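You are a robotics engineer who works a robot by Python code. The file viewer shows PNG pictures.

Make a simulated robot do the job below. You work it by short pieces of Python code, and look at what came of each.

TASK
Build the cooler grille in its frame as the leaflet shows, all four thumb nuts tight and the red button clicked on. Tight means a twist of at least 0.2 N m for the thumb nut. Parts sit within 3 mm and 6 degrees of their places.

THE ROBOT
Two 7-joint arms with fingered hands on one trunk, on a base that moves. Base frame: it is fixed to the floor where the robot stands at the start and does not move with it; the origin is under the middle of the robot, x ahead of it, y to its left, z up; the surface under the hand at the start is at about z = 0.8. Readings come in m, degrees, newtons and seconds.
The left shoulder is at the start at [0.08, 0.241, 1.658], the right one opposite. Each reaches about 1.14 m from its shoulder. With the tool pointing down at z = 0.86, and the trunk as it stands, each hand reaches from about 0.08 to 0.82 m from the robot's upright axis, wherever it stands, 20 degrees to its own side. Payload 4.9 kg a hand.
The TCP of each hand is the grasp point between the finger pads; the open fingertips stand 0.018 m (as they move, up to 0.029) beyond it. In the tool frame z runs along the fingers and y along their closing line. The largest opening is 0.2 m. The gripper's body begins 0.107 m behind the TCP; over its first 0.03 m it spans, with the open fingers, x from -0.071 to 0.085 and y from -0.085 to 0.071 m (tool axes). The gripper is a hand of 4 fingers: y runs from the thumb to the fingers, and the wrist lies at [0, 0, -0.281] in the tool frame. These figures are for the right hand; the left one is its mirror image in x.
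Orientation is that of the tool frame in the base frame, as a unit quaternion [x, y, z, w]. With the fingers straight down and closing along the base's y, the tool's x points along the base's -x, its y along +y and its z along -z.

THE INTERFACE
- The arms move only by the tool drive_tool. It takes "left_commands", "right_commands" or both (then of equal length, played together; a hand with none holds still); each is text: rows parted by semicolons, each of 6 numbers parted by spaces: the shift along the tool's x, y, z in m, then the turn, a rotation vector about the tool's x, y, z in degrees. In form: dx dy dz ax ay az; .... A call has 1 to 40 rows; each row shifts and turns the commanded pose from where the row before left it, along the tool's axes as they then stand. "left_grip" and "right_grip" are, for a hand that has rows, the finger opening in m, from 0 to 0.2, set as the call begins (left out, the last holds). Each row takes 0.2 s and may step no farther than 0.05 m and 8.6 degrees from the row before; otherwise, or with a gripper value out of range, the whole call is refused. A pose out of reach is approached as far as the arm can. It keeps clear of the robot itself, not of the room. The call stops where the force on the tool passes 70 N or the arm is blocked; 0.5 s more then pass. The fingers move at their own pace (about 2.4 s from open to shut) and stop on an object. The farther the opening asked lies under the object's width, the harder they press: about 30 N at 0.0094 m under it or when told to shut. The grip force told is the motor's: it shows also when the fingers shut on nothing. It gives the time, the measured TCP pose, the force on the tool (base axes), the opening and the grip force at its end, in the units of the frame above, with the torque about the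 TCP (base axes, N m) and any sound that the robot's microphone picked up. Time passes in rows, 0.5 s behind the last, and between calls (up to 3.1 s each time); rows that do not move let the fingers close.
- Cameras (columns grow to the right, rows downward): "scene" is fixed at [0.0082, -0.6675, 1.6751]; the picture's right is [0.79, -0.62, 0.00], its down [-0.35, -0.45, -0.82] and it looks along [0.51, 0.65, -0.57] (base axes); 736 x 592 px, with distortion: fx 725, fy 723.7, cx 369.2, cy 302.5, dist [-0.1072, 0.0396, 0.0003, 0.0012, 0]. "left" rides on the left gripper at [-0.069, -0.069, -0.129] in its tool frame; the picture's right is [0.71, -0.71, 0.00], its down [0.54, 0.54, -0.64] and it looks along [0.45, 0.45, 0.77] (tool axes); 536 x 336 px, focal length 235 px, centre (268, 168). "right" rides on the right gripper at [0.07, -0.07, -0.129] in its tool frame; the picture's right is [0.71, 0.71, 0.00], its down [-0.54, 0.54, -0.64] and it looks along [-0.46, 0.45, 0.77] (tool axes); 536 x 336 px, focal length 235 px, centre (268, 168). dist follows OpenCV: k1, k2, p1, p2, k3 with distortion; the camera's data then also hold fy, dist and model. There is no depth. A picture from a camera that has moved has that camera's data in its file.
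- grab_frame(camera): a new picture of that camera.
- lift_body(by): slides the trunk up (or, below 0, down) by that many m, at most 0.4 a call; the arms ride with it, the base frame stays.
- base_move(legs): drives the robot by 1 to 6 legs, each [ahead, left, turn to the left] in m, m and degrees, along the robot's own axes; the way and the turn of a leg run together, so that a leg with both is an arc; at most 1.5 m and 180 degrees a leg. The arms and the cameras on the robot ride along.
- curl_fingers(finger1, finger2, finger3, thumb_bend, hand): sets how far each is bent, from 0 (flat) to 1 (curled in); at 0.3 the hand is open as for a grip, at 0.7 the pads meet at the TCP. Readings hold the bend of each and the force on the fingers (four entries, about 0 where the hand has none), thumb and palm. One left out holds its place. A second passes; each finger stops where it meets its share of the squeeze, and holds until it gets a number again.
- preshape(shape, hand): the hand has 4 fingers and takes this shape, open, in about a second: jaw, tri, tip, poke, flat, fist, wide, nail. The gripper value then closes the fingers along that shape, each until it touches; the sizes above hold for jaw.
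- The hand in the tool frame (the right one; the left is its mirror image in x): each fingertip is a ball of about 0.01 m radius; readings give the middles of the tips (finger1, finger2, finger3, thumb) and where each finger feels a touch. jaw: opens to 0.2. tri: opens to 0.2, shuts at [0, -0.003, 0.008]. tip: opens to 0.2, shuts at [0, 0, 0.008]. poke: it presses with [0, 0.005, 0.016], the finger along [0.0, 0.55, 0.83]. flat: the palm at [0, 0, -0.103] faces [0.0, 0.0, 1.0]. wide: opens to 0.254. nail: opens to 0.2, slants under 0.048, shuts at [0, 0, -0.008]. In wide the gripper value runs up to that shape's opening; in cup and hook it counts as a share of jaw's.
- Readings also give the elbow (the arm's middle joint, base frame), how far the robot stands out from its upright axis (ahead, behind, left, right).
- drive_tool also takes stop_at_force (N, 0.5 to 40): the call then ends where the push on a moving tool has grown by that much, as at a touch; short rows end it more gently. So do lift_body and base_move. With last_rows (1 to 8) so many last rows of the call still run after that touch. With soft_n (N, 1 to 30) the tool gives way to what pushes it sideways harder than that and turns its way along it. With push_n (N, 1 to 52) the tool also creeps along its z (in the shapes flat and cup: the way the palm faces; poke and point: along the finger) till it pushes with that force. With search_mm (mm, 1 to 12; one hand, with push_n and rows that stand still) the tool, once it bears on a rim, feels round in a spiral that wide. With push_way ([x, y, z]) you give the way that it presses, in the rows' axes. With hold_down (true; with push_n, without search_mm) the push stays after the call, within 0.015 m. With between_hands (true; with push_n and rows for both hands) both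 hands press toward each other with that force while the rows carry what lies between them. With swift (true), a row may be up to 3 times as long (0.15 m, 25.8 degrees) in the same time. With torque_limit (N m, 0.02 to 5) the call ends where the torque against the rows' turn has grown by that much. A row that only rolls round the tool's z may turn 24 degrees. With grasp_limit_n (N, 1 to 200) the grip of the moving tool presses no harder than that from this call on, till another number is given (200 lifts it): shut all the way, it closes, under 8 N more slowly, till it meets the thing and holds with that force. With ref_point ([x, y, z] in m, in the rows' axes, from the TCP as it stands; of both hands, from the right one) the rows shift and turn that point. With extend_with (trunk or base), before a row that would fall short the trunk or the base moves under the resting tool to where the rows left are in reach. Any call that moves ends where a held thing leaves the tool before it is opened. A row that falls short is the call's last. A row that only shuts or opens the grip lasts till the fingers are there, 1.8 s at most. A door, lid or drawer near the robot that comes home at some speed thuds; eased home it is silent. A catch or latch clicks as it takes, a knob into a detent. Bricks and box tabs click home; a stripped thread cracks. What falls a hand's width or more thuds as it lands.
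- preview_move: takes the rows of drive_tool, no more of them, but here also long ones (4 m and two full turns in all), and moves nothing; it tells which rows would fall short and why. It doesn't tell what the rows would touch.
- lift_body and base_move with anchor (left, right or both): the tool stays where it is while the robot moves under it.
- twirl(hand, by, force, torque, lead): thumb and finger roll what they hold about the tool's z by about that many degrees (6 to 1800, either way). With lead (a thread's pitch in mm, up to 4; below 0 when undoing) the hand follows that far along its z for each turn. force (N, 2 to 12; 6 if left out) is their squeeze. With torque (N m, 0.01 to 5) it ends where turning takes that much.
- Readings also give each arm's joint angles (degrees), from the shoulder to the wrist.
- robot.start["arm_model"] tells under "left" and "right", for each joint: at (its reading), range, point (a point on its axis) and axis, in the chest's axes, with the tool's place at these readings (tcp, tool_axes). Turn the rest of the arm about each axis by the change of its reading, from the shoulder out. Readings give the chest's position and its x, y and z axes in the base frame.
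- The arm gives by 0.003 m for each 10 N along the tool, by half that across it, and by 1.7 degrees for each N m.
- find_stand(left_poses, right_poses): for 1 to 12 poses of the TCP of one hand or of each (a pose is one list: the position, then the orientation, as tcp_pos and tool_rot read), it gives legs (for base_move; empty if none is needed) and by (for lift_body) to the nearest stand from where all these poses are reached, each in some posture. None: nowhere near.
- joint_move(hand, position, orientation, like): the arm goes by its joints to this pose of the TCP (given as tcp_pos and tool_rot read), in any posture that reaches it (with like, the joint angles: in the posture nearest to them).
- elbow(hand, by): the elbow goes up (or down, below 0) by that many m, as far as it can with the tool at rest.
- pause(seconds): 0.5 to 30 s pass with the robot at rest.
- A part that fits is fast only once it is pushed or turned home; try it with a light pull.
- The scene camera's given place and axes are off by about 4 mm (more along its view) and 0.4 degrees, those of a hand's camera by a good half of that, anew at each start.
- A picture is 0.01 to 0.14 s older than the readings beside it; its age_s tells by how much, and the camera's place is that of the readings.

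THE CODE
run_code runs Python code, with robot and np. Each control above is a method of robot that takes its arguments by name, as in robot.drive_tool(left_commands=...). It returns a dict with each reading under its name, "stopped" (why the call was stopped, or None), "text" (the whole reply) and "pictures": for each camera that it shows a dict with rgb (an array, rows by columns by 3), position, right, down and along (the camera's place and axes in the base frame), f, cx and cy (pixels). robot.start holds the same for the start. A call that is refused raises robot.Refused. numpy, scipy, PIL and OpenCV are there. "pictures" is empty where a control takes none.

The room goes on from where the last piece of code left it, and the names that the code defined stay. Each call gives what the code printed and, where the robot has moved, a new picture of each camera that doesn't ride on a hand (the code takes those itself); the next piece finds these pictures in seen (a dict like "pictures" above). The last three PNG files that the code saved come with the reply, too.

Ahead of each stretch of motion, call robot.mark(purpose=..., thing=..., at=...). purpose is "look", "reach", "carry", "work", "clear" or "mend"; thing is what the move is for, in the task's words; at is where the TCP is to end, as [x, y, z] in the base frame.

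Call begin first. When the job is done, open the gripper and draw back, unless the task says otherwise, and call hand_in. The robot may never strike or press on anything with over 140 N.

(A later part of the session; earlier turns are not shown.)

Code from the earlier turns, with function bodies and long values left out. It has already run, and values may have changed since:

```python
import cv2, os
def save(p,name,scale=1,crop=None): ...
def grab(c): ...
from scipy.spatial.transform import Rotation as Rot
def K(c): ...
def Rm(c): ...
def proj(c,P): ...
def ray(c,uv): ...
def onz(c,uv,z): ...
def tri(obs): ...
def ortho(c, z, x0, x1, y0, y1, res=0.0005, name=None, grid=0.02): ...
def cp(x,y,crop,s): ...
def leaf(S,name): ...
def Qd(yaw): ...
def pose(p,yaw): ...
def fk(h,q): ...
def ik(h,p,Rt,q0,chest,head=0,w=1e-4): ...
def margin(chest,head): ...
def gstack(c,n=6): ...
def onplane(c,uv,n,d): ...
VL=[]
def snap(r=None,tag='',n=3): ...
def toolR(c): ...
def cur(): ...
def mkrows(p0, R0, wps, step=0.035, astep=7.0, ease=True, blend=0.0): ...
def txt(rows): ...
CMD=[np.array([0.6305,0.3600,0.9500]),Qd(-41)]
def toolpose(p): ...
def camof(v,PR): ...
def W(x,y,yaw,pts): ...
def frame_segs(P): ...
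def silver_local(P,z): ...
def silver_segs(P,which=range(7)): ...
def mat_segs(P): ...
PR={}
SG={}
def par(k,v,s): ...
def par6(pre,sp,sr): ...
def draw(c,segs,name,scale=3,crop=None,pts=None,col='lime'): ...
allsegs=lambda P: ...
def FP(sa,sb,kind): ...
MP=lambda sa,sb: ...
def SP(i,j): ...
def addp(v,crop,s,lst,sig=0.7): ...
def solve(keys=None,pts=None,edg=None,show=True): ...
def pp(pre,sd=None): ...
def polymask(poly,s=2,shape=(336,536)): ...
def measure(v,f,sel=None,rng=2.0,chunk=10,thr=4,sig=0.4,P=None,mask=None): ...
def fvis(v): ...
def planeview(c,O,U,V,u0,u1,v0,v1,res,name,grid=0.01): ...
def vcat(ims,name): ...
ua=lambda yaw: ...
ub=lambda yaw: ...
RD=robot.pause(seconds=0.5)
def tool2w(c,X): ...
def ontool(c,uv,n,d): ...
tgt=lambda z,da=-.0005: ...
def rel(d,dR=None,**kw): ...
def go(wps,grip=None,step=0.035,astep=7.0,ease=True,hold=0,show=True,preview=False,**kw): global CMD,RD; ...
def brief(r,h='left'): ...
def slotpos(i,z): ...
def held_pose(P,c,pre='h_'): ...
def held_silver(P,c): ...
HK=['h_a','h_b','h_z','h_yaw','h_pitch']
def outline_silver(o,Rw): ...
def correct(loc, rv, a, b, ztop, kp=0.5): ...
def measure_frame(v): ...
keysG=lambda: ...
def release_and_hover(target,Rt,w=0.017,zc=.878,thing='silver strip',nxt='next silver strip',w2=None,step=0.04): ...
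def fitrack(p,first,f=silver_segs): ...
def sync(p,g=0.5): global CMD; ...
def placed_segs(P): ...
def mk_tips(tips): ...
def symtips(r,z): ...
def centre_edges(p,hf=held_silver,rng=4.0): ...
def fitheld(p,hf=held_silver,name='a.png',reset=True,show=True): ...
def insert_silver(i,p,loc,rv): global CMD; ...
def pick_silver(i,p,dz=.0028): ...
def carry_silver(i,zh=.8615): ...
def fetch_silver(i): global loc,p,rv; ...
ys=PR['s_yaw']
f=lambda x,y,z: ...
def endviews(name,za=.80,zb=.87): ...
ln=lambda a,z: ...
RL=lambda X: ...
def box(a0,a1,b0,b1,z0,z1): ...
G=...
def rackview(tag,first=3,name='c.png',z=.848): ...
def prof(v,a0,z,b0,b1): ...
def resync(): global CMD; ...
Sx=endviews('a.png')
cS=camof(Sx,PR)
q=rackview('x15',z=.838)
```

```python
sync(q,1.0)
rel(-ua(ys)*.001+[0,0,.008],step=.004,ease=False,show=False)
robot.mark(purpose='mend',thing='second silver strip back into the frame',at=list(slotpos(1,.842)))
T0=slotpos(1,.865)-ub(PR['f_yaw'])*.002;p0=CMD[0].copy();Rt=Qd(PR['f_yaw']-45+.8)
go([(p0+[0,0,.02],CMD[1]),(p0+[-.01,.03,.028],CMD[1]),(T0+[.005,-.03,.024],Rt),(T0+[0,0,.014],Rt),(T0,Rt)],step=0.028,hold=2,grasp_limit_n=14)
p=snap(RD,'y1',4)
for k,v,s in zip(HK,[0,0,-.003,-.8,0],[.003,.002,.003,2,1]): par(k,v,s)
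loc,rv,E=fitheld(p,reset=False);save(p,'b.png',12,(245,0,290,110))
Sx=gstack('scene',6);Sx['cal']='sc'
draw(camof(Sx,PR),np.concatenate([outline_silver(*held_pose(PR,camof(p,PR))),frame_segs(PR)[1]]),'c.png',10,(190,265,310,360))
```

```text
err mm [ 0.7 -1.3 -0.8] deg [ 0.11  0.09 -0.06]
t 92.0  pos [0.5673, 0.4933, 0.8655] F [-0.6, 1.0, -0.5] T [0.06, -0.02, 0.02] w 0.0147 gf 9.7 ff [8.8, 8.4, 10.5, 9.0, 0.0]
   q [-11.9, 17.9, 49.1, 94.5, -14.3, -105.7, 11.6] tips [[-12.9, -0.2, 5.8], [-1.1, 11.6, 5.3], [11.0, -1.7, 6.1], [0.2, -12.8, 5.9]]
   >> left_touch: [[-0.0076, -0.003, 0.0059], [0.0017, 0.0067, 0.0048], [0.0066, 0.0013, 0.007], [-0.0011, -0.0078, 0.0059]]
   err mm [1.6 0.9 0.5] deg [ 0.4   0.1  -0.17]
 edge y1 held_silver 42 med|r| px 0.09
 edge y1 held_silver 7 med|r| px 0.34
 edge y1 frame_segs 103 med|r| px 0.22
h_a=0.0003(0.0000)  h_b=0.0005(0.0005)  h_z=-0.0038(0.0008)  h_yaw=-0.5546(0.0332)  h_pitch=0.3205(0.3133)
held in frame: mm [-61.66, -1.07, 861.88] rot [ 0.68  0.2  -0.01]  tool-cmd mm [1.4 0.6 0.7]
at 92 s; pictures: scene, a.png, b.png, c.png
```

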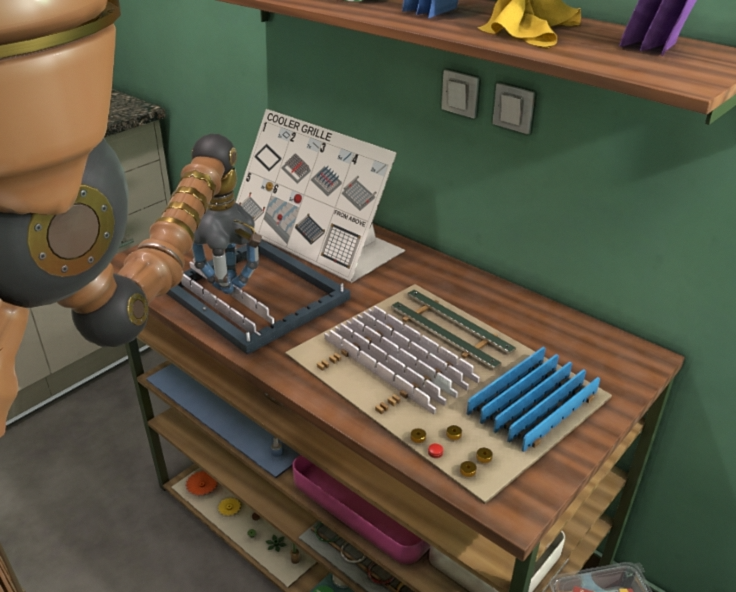

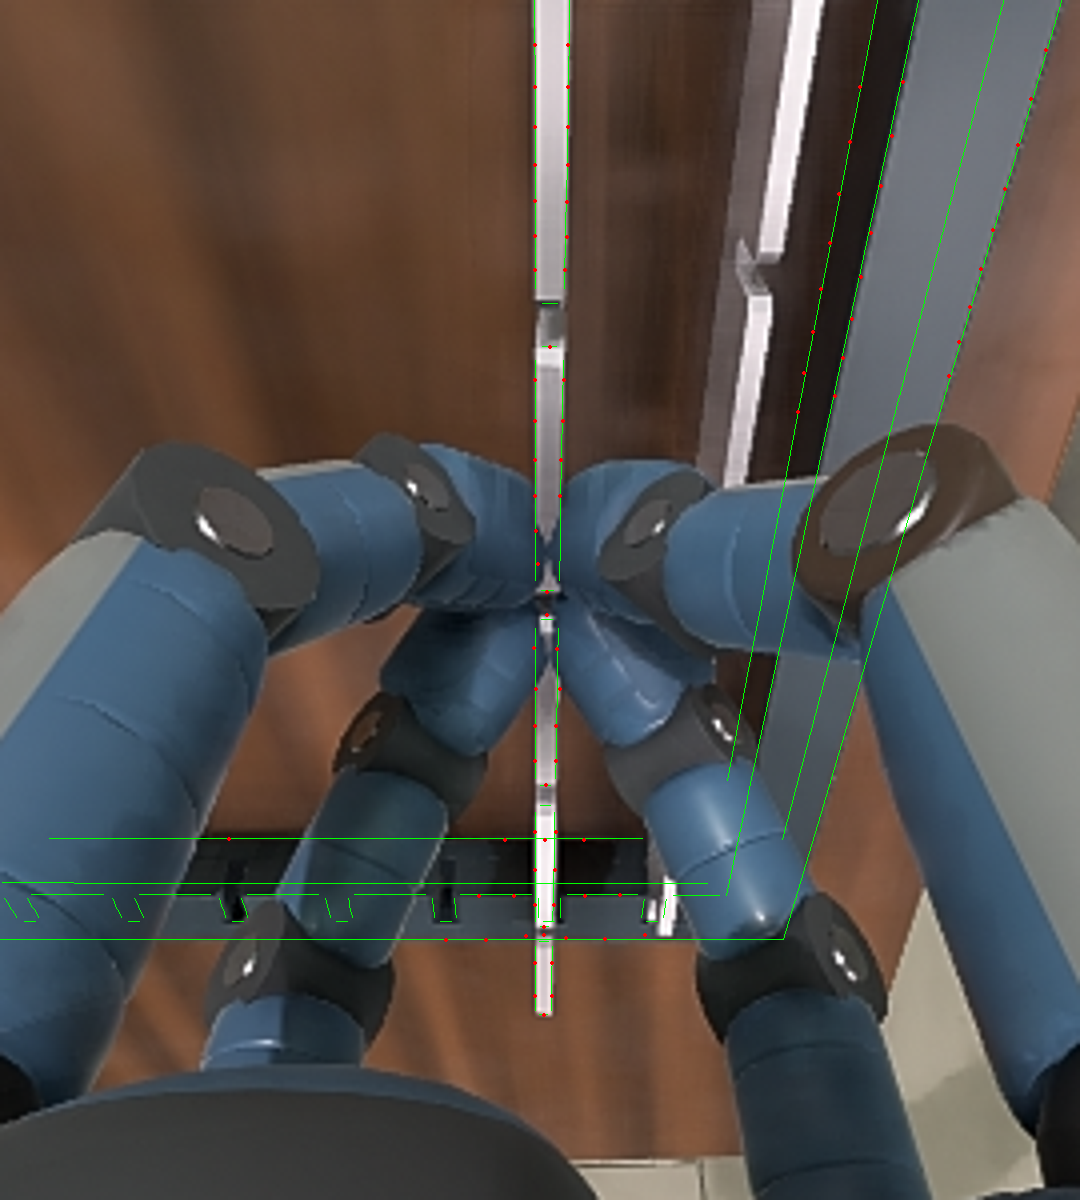

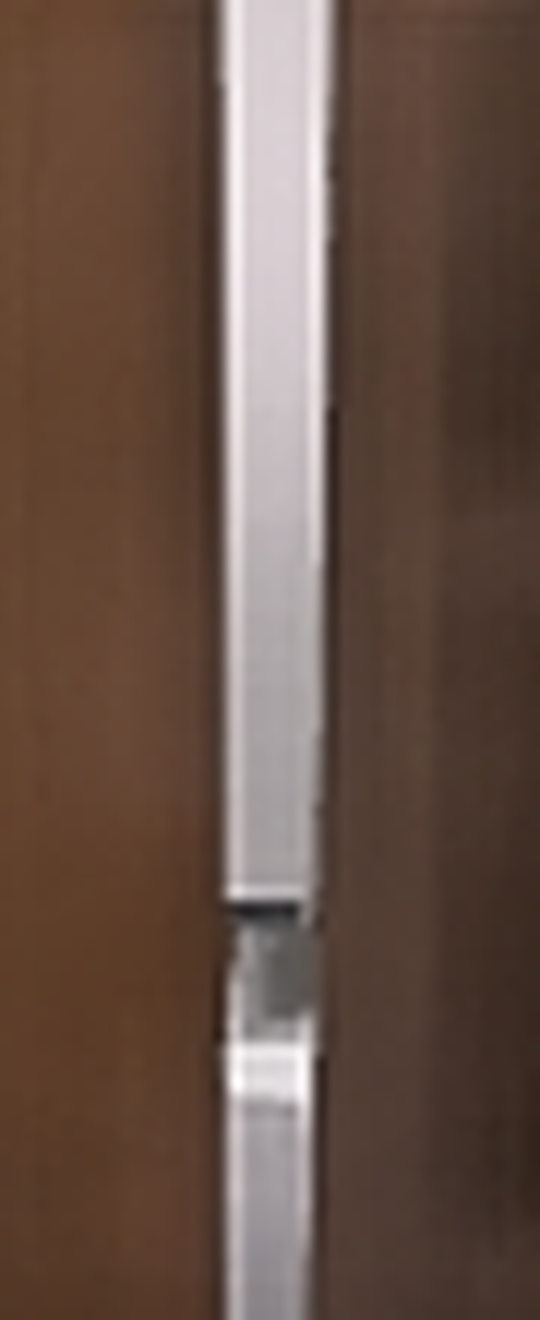

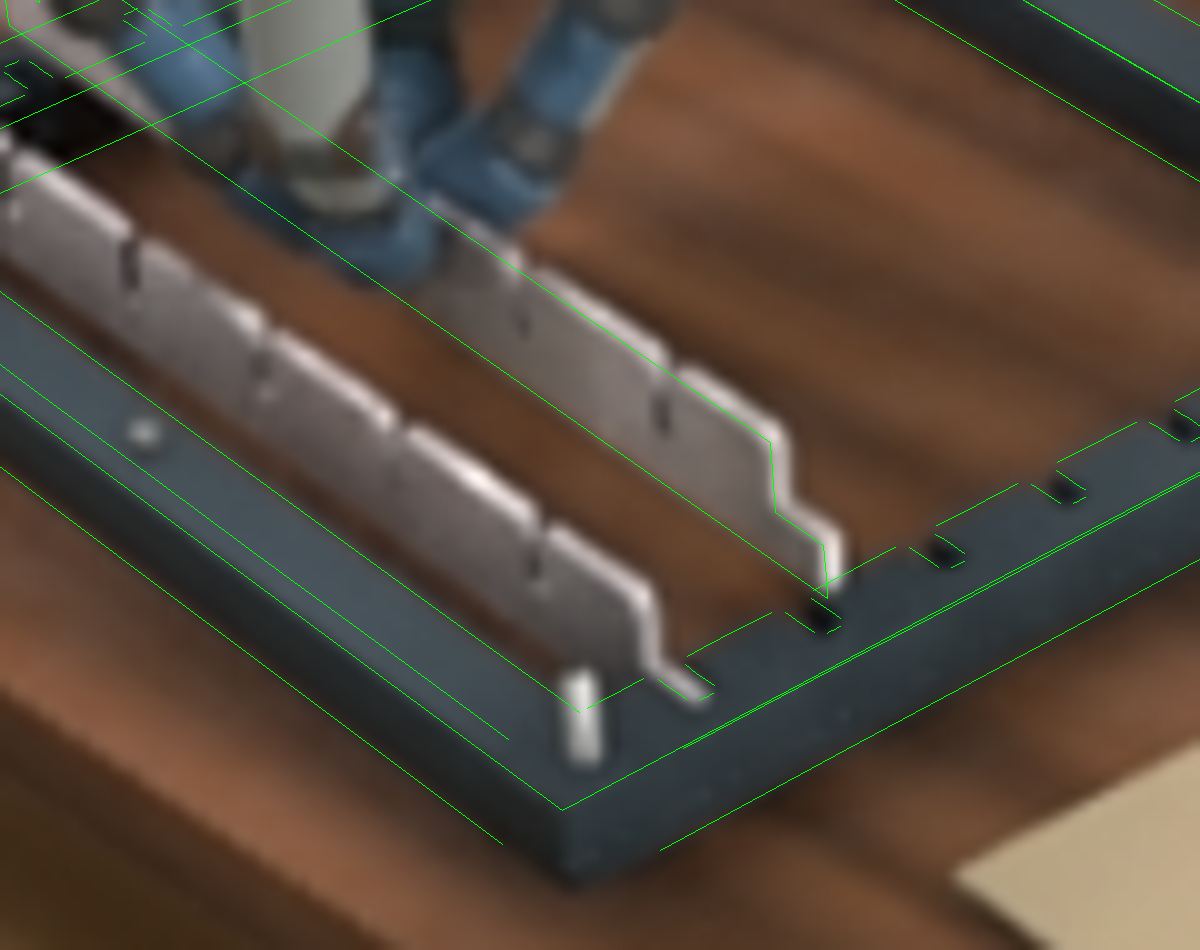

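```python
BT=-.0011
def insert_silver(i,p,loc,rv,da=0.):
    global CMD
    CMD[0]=camof(p,PR)['tool'][0].copy()
    P1,R1=correct(loc,rv,(i-3)*PR['f_pi']+da,BT,.8565,kp=0.4)
    go([(P1,R1)],step=0.003,ease=False,show=False)
    q=snap(RD,'p2_%d_%d'%(i,len(VL)),3);loc,rv,E=fitheld(q,show=False,reset=False,name=None)
    e=np.array([(i-3)*PR['f_pi']+da,BT,0])-loc*[1,1,0];print('left to correct mm',(e*1e3).round(2),'yaw',round(-rv[2],2))
    dy=-rv[2] if abs(rv[2])>.15 else 0
    P1=CMD[0]+W(0,0,PR['f_yaw'],e*.8)+[0,0,.8545-loc[2]];R1=Rot.from_euler('z',dy*.8,degrees=True)*CMD[1]
    go([(P1,R1),(P1-[0,0,.0195],R1)],step=0.0016,ease=False,stop_at_force=4)
    q=snap(RD,'p3_%d_%d'%(i,len(VL)),3);l2,r2,E=fitheld(q,show=False,reset=False)
    return q,l2,r2
q,l2,r2=insert_silver(1,p,loc,rv,da=.0004);Sx=gstack('scene',3);save(Sx,'c.png',8,(160,245,320,360))
```

```text
err mm [-0.5 -0.6  0.3] deg [-0.05  0.14 -0.18]
h_a=0.0003(0.0000)  h_b=0.0001(0.0004)  h_z=-0.0038(0.0008)  h_yaw=-0.5158(0.0338)  h_pitch=0.5128(0.3154)
held in frame: mm [-63.71, -2.0, 856.08] rot [0.15 0.31 0.03]  tool-cmd mm [-0.7 -0.6 -0.4]
left to correct mm [0.71 0.9  0.  ] yaw -0.03
t 95.7 STOPPED pos [0.5651, 0.4936, 0.8472] F [1.2, 0.6, -0.7] T [0.0, -0.03, -0.02] w 0.0146 gf 11.3 ff [10.7, 10.6, 11.8, 12.2, 0.0]
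   q [-11.5, 17.4, 49.4, 92.5, -13.3, -103.8, 11.7] tips [[-12.9, -0.2, 5.8], [-1.1, 11.6, 5.3], [11.0, -1.7, 6.1], [0.2, -12.8, 5.9]]
   >> left_touch: [[-0.0061, -0.003, 0.0057], [0.0032, 0.0069, 0.0053], [0.0058, 0.0002, 0.0058], [-0.0012, -0.008, 0.0058]]
   >> stopped in row 11 (left hand): the force on the tool changed by as much as was asked; the commanded pose now lies on the row's line, as far along as the tool got
   err mm [-1.2  0.   0. ] deg [-0.05  0.14 -0.39]
h_a=0.0003(0.0000)  h_b=-0.0000(0.0004)  h_z=-0.0036(0.0008)  h_yaw=-0.3474(0.0349)  h_pitch=-0.1452(0.3121)
held in frame: mm [-63.38, -1.17, 843.85] rot [-0.55  0.19  0.1 ]  tool-cmd mm [-0.9 -0.4  0.2]
at 96 s; pictures: scene, a.png, c.png
```

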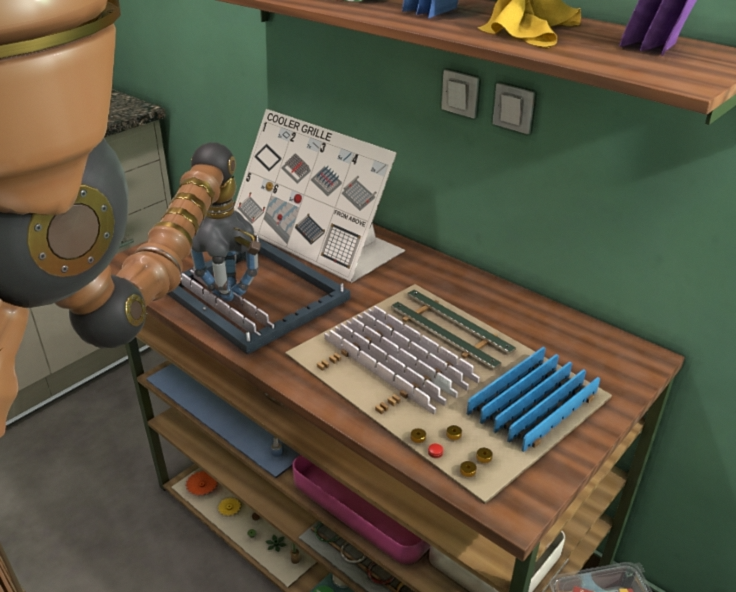

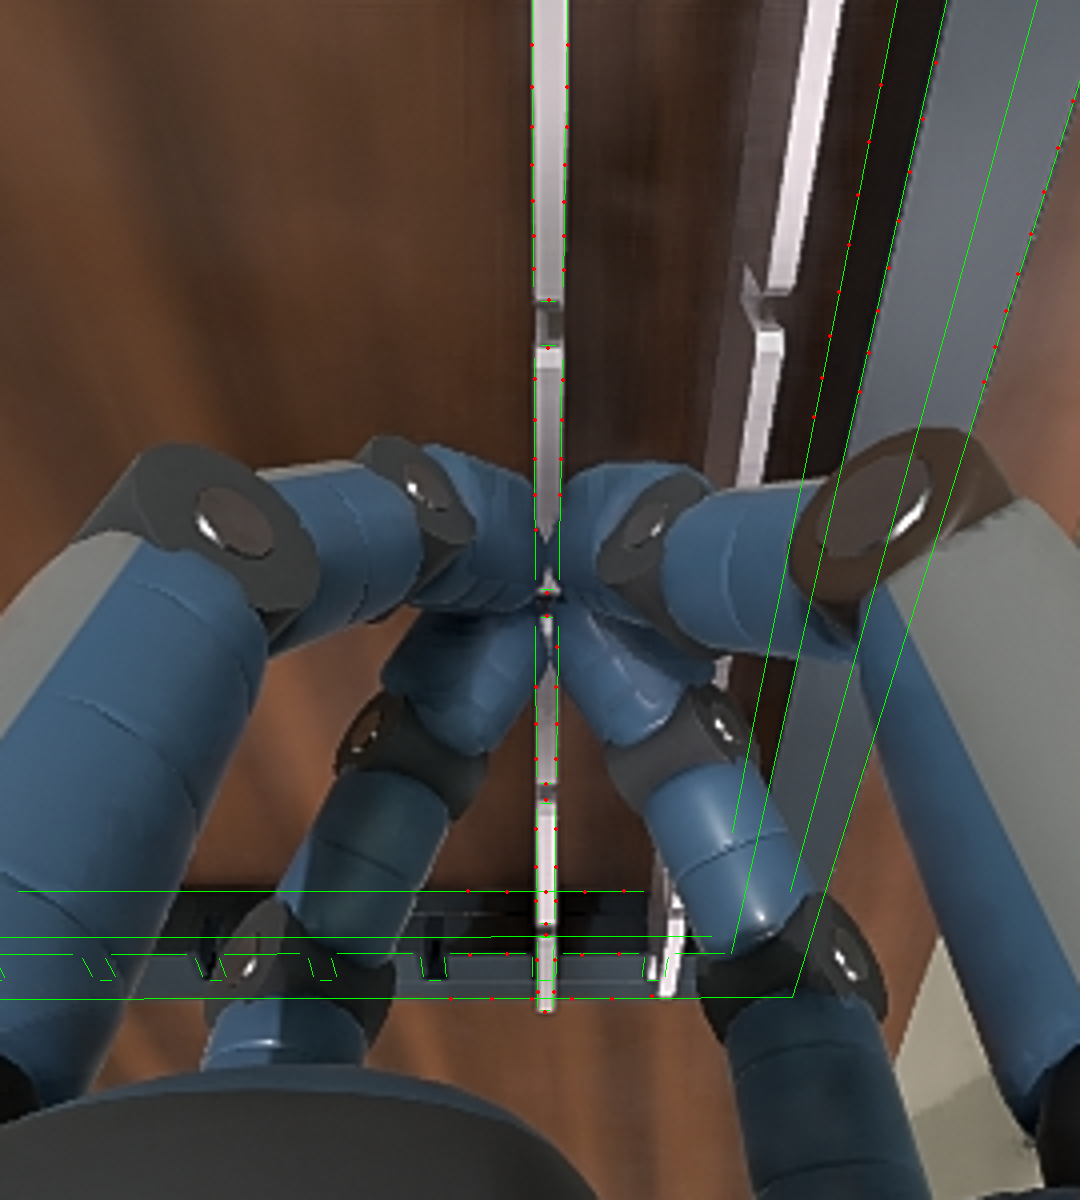

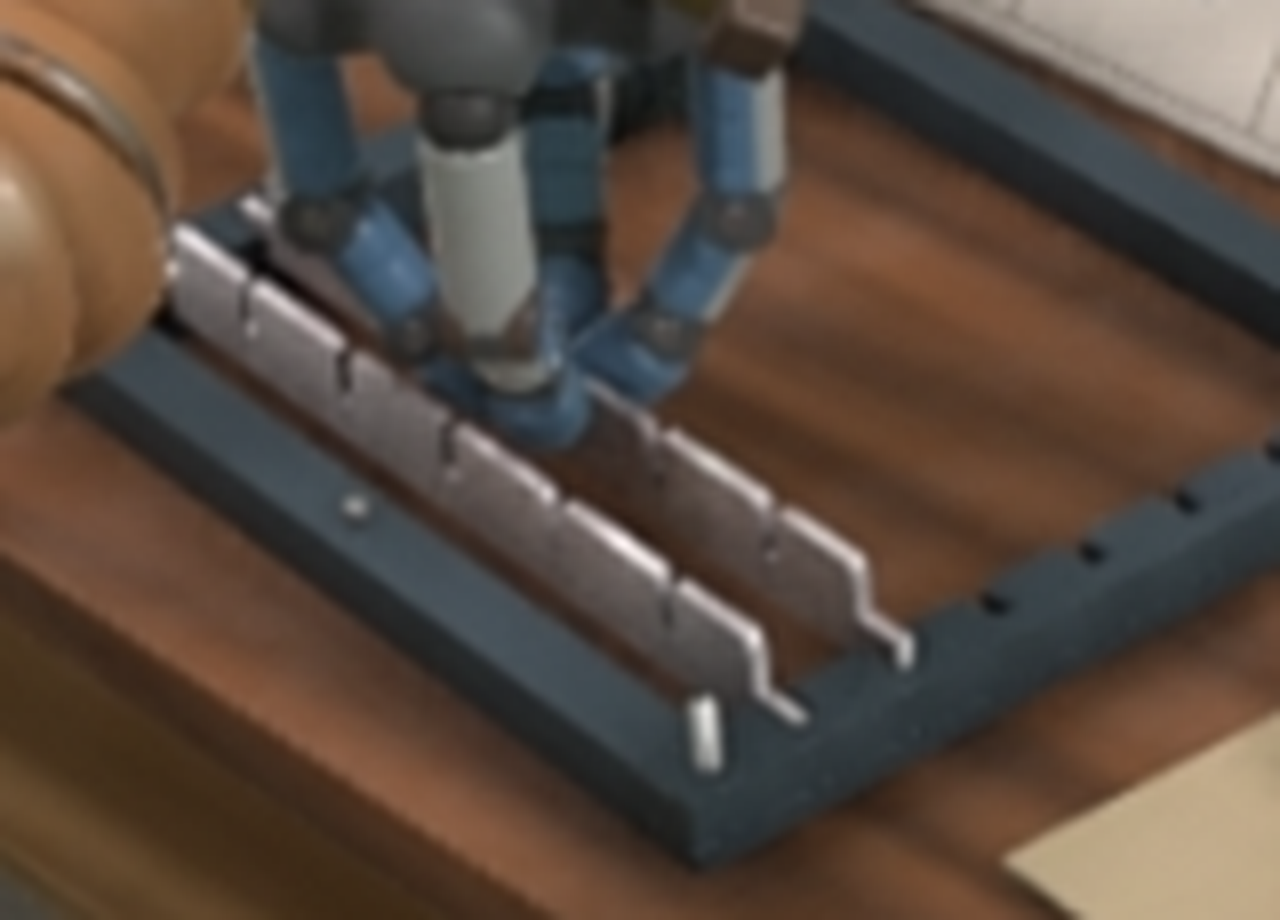

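```python
rel(ua(PR['f_yaw'])*.0006+[0,0,-.008],step=.0012,ease=False,stop_at_force=7)
q=snap(RD,'y3',3);l2,r2,E=fitheld(q,show=False,reset=False,name=None);Sx=gstack('scene',3);save(Sx,'c.png',8,(160,245,320,360))
```

```text
t 97.5  pos [0.5669, 0.4934, 0.8419] F [-1.9, 0.1, 6.3] T [0.01, 0.04, -0.03] w 0.0147 gf 13.3 ff [11.9, 11.6, 14.3, 15.0, 0.1]
   q [-11.5, 17.4, 49.3, 91.6, -13.2, -103.0, 12.0] tips [[-11.6, -0.7, 6.5], [-1.1, 11.6, 5.3], [11.0, -1.7, 6.1], [0.0, -13.1, 5.9]]
   >> left_touch: [[-0.0072, -0.0036, 0.0046], [0.0023, 0.0066, 0.0051], [0.006, -0.0005, 0.0064], [-0.002, -0.0083, 0.006]]
   err mm [ 0.  -0.2  2.7] deg [ 0.02 -0.01 -0.39]
h_a=0.0002(0.0000)  h_b=-0.0004(0.0005)  h_z=-0.0023(0.0008)  h_yaw=-0.5208(0.0340)  h_pitch=-0.2486(0.3683)
held in frame: mm [-62.71, -1.91, 839.49] rot [-0.61  0.23 -0.05]  tool-cmd mm [-0.8 -0.7  2.5]
at 98 s; pictures: scene, c.png
```

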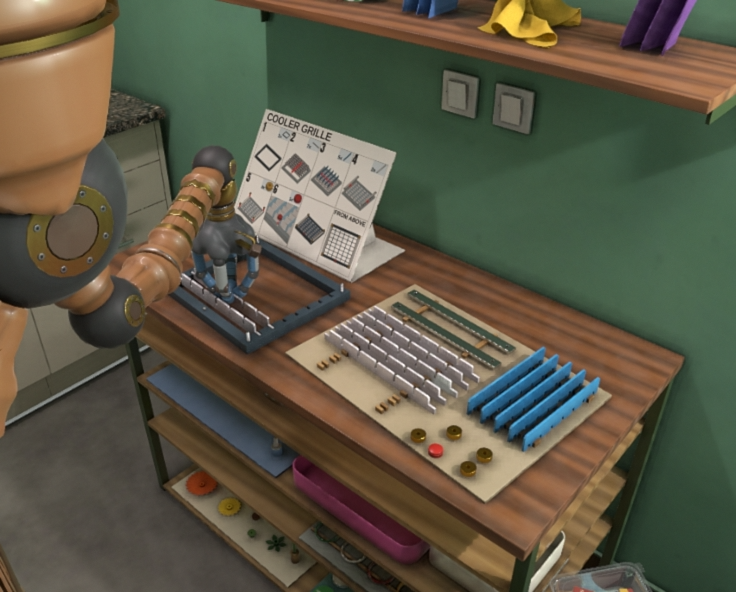

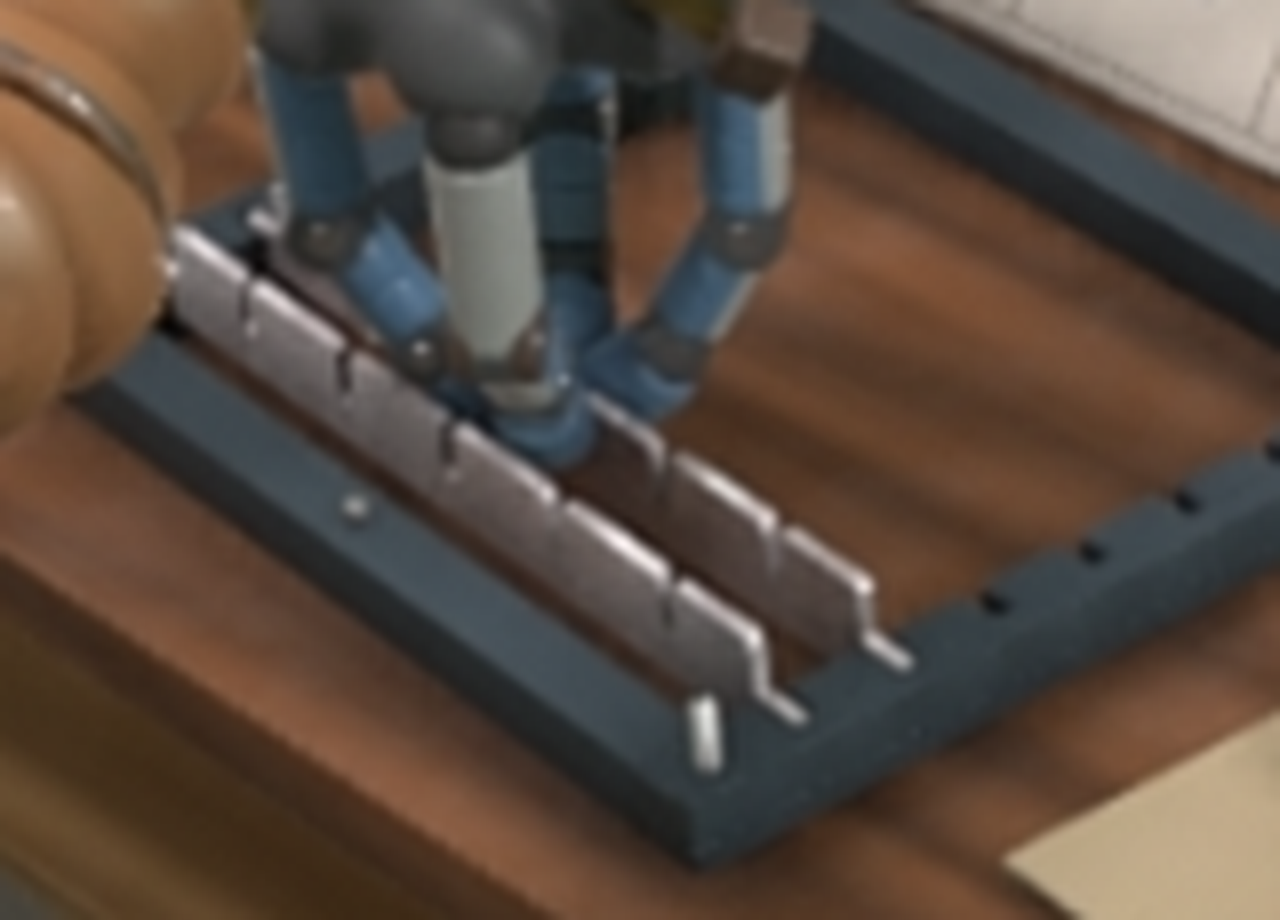

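```python
def slot_b(v,a,j,z=.839,half=.0012,show=False):
    # along-strip brightness profile of a strip's top at frame coordinate a; returns near edge of slot j's mouth
    c=camof(v,PR);b0=(j-2)*PR['s_ps'];bs=np.arange(b0-.012,b0+.012,.0001);As=a+np.array([-half,0,half])
    Bq,Aq=np.meshgrid(bs,As);X=W(PR['f_x'],PR['f_y'],PR['f_yaw'],np.stack([Aq,Bq,np.full_like(Aq,z)],-1));u=proj(c,X).astype(np.float32)
    pr=cv2.remap(v['rgbf'].mean(2),u[...,0],u[...,1],cv2.INTER_CUBIC).mean(0);g=pr[8:]-pr[:-8];x=bs[4:-4]
    m=(x>b0-.008)&(x<b0+.001);e1=x[m][np.argmin(g[m])];m=(x>b0-.001)&(x<b0+.008);e2=x[m][np.argmax(g[m])]
    return round((e1-b0+.003)*1e3,2),round((e2-b0-.003)*1e3,2)
vt={v['tag']:v for v in VL}
print('first',slot_b(q,-3*PR['f_pi'],1),'held',slot_b(q,l2[0],1),slot_b(q,l2[0],3))
print('earlier: first',slot_b(vt['p4_1'],-3*PR['f_pi'],1),'held',slot_b(vt['p4_1'],-.0638,1),slot_b(vt['p4_1'],-.0638,3))
```

```text
first (np.float64(0.1), np.float64(-0.9)) held (np.float64(-1.8), np.float64(-1.3)) (np.float64(-1.6), np.float64(-2.9))
earlier: first (np.float64(-1.4), np.float64(-1.2)) held (np.float64(-0.8), np.float64(-0.5)) (np.float64(-0.8), np.float64(-2.2))
at 98 s; pictures: none, as the robot has not moved
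```

```python
def tipr(): return np.linalg.norm(np.array(RD['left_fingertips'])[:,:2],axis=1)
def release(w=0.023,up=.001):
    rel([0,0,up],grip=w,hold=1,show=False)
    print('   released: r',(tipr()*1e3).round(1),'ff',RD['left_finger forces'])
    if tipr().mean()<.0185:
        rel([0,0,.001],grip=w+.005,hold=1,show=False);print('   wider: r',(tipr()*1e3).round(1),'ff',RD['left_finger forces'])
    return tipr().mean()>=.0185
def hover_move(target,Rt,zc=.878,grip=None,step=0.04,hold=1):
    a=CMD[0].copy();b=np.array(target);u=(b-a)*[1,1,0];u/=np.linalg.norm(u)
    go([(np.r_[a[:2],zc-.012],CMD[1])],step=.012,ease=False,show=False)
    if 'left_touch' in RD['text']: brief(RD);print('still touching');return False
    go([(np.r_[a[:2]+u[:2]*.03,zc],CMD[1]),(np.r_[b[:2]-u[:2]*.03,zc],Rt),(np.r_[b[:2],max(b[2]+.004,zc-.012)],Rt),(b,Rt)],step=step,grip=grip,hold=hold)
    return True
SG['s2_b']=(-.003,.003);PR['s2_b']=-.003;SG['s2_a']=(0,.001)
def to_rack(i,up=.001):
    global p
    robot.mark(purpose='clear',thing='silver strip %d'%i,at=[CMD[0][0],CMD[0][1],.866])
    if not release(up=up): return False
    c=SP(i,2)(PR);robot.mark(purpose='reach',thing='silver strip %d'%(i+1),at=list(c+[0,0,.003]))
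    if not hover_move(np.r_[c[:2],.861],Qd(PR['s_yaw']-45),grip=0.0175): return False
    p=snap(RD,'r%d_%d'%(i,len(VL)),3);d,dy=fitrack(p,i);print('tip r',(tipr()*1e3).round(1))
    return np.linalg.norm(d[:2])<.006 and 'left_touch' not in RD['text']
rel(ub(PR['f_yaw'])*.0007+[0,0,.0015],show=False)
ok=to_rack(2);print(ok);save(p,'l.png',2);Sx=gstack('scene',3);save(Sx,'c.png',8,(160,245,320,360))
```

```text
err mm [ 0.1 -0.9  1.3] deg [-0.05  0.14 -0.39]
   err mm [ 0.2 -0.8 -1. ] deg [-0.02  0.25 -0.29]
   released: r [16.3 15.7 14.5 17.2] ff [0.0, 0.0, 0.1, 0.0, 0.2, 0.0]
   err mm [ 0.7 -0.9  0.4] deg [-0.02  0.25 -0.29]
   wider: r [22.4 23.4 23.1 23.4] ff [0.0, 0.0, 0.6, 0.1, 0.1, 0.1]
   err mm [-1.7 -0.3  1.3] deg [ 0.06  0.1  -0.29]
t 104.0  pos [0.6634, 0.1235, 0.8604] F [-0.4, 0.2, -0.2] T [0.02, 0.01, 0.04] w 0.0162 gf 0.0 ff [0.0, 0.1, 0.0, 0.1, 0.0]
   q [-39.3, 22.2, 38.0, 85.8, -14.0, -103.0, 49.3] tips [[-17.8, 0.2, 8.3], [0.2, 18.0, 8.1], [18.1, 0.1, 8.3], [-0.4, -18.8, 7.8]]
   err mm [-0.5  0.  -0.6] deg [ 0.32 -0.12 -0.11]
strip rel. to tool mm [  0.83   0.33 -24.34] dyaw 0.0 n 117
tip r [17.8 18.  18.1 18.8]
True
at 104 s; pictures: scene, l.png, c.png
```

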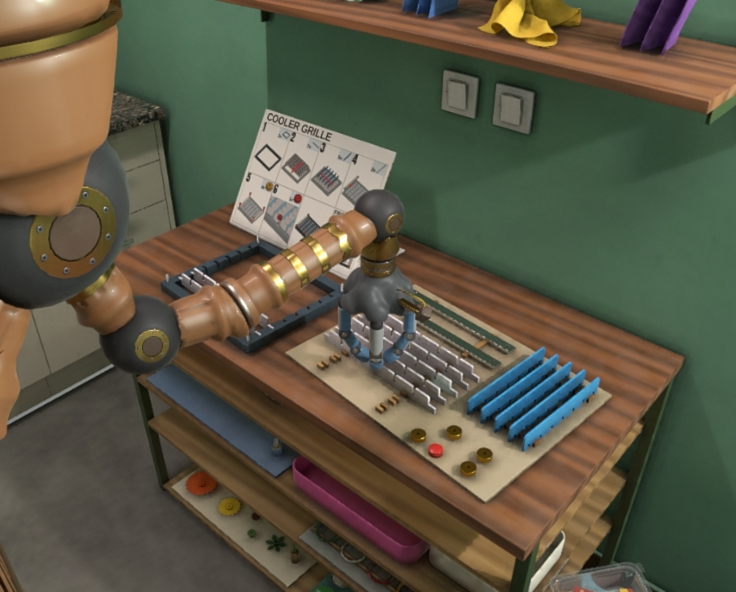

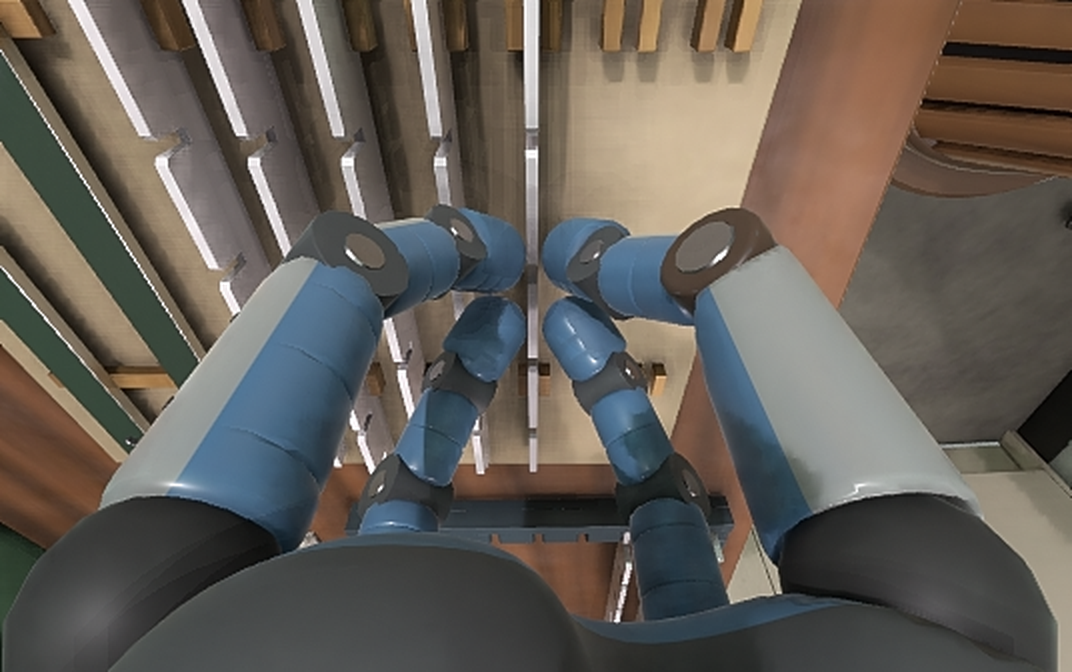

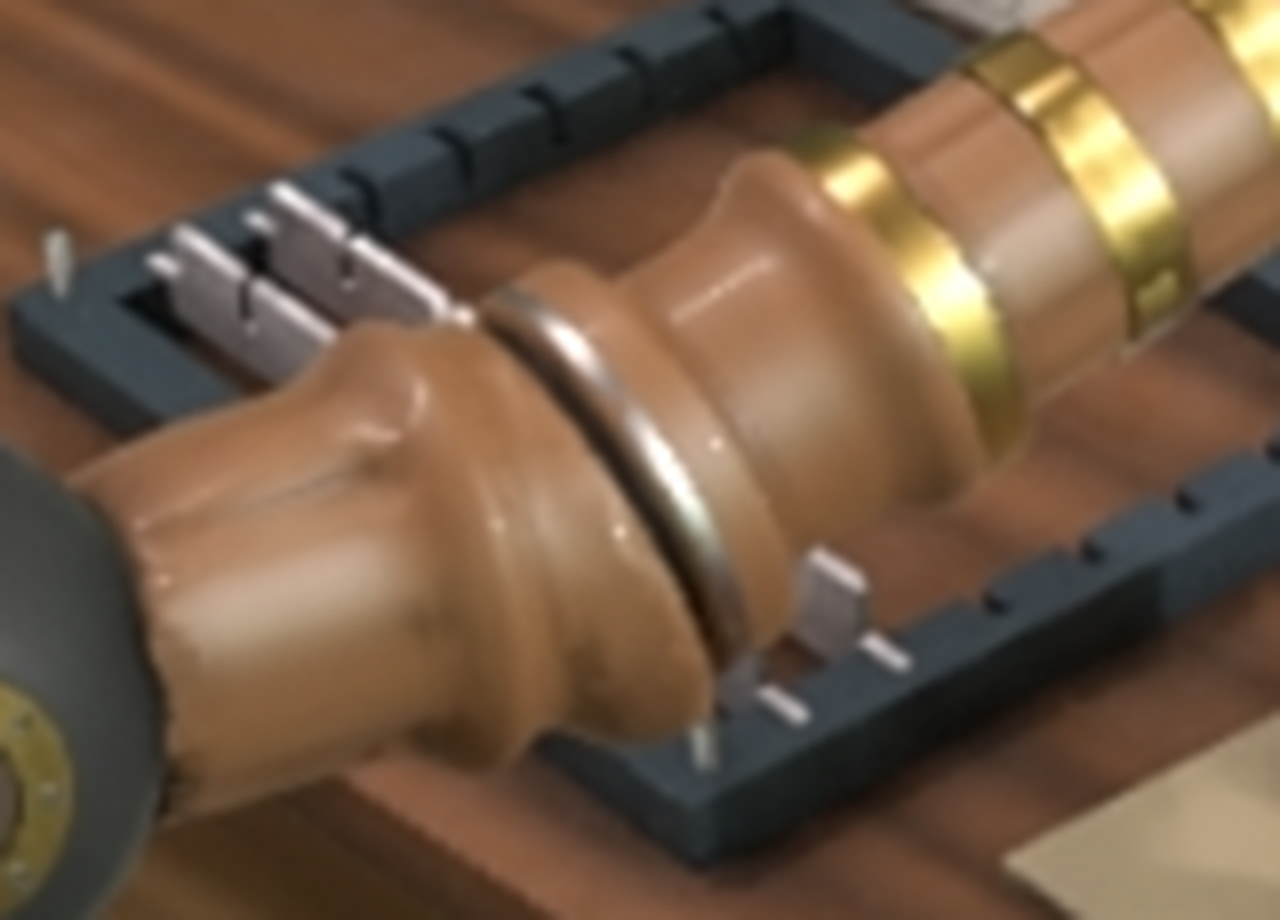

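```python
def pick_silver(i,p,dz=.003):
    sync(p,.3);c=SP(i,2)(PR);y=PR['s_yaw']+PR['s%d_yaw'%i];g=c-ua(y)*.0003;Rt=Qd(y-45)
    go([(np.r_[g[:2],c[2]+.018],Rt),(np.r_[g[:2],c[2]+dz],Rt)],step=0.003,ease=False,stop_at_force=4,show=False)
    if RD['stopped'] or 'left_touch' in RD['text']: brief(RD)
    if CMD[0][2]>c[2]+.0055: return False
    rel([0,0,0],grip=0.0,grasp_limit_n=15,hold=1)
    return min(RD['left_finger forces'][:3]+RD['left_finger forces'][4:5])>4
def insert_silver(i,p,loc,rv,da=0.):
    global CMD
    CMD[0]=camof(p,PR)['tool'][0].copy()
    P1,R1=correct(loc,rv,(i-3)*PR['f_pi']+da,BT,.8565,kp=0.4)
    go([(P1,R1)],step=0.003,ease=False,show=False)
    q=snap(RD,'p2_%d_%d'%(i,len(VL)),3);loc,rv,E=fitheld(q,show=False,reset=False,name=None)
    e=np.array([(i-3)*PR['f_pi']+da,BT,0])-loc*[1,1,0];print('left to correct mm',(e*1e3).round(2),'yaw',round(-rv[2],2))
    dy=-rv[2] if abs(rv[2])>.15 else 0
    P1=CMD[0]+W(0,0,PR['f_yaw'],e*.8)+[0,0,.8545-loc[2]];R1=Rot.from_euler('z',dy*.8,degrees=True)*CMD[1]
    go([(P1,R1),(P1-[0,0,.0165],R1)],step=0.0018,ease=False,stop_at_force=7)
    q=snap(RD,'p3_%d_%d'%(i,len(VL)),3);l2,r2,E=fitheld(q,show=False,reset=False)
    return q,l2,r2
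def do_silver(i):
    global p,q,loc,rv,l2,r2
    if not pick_silver(i,p): print('pick failed');return False
    carry_silver(i);p=snap(RD,'p1_%d'%i,3);loc,rv,E=fitheld(p,show=False)
    if abs(rv[2])>1.2 or abs(loc[0]-(i-3)*PR['f_pi'])>.005 or abs(loc[1])>.006 or abs(loc[2]-.861)>.005: print('odd pose');return False
    q,l2,r2=insert_silver(i,p,loc,rv);Sx=gstack('scene',3);save(Sx,'c.png',7,(160,225,360,360))
    return l2[2]<.8408 and abs(r2[0])<1
print(do_silver(2))
```

```text
err mm [-1.8 -2.3 -1. ] deg [ 0.01  0.36 -0.12]
t 107.1  pos [0.6623, 0.122, 0.8381] F [-0.2, 0.4, 1.0] T [-0.02, -0.04, -0.03] w 0.007 gf 14.8 ff [12.1, 12.4, 12.2, 14.5, 0.1]
   q [-39.0, 21.9, 38.2, 83.1, -13.4, -100.5, 49.6] tips [[-13.0, 1.4, 6.8], [-1.0, 12.9, 7.7], [11.2, -0.8, 7.2], [0.7, -11.5, 7.8]]
   >> left_touch: [[-0.0076, -0.0019, 0.0074], [0.0029, 0.0074, 0.0068], [0.0058, 0.0022, 0.0076], [-0.0033, -0.0059, 0.0065]]
   err mm [-1.9 -2.2 -1.2] deg [-0.1   0.4  -0.12]
   err mm [ 1.4 -0.1  1.7] deg [ 0.33  0.25 -0.04]
h_a=0.0005(0.0000)  h_b=0.0007(0.0004)  h_z=0.0004(0.0006)  h_yaw=0.6101(0.0326)  h_pitch=0.4238(0.2592)
held in frame: mm [-30.6, -2.51, 863.49] rot [0.6  0.22 0.73]  tool-cmd mm [ 0.7 -1.1  1.6]
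   err mm [ 0.8  0.6 -1.2] deg [-0.19  0.18  0.07]
h_a=0.0004(0.0000)  h_b=0.0007(0.0004)  h_z=0.0003(0.0006)  h_yaw=0.5687(0.0320)  h_pitch=0.5086(0.2538)
held in frame: mm [-32.17, -0.56, 855.25] rot [0.11 0.39 0.08]  tool-cmd mm [-0.4  0.5 -1.1]
left to correct mm [ 0.46 -0.54  0.  ] yaw -0.08
t 115.5  pos [0.597, 0.4947, 0.8384] F [2.0, 1.4, 4.4] T [-0.01, -0.02, 0.02] w 0.0073 gf 15.2 ff [17.9, 14.9, 15.4, 19.2, 0.0]
   q [-8.1, 20.9, 46.4, 86.4, -15.0, -101.1, 11.3] tips [[-13.3, 0.3, 6.6], [-1.6, 11.9, 6.8], [10.6, -0.9, 7.2], [0.4, -11.8, 8.1]]
   >> left_touch: [[-0.0084, -0.004, 0.0075], [0.003, 0.0079, 0.0067], [0.006, 0.0016, 0.0068], [-0.0032, -0.0073, 0.0069]]
   err mm [-0.1 -0.7 -0.4] deg [-0.12  0.03  0.07]
h_a=0.0003(0.0000)  h_b=0.0006(0.0004)  h_z=0.0008(0.0007)  h_yaw=0.4547(0.0323)  h_pitch=-0.0853(0.2592)
held in frame: mm [-32.34, -1.78, 839.74] rot [-0.5   0.27 -0.02]  tool-cmd mm [-0.8 -0.3  0.1]
True
at 115 s; pictures: scene, a.png, c.png
```

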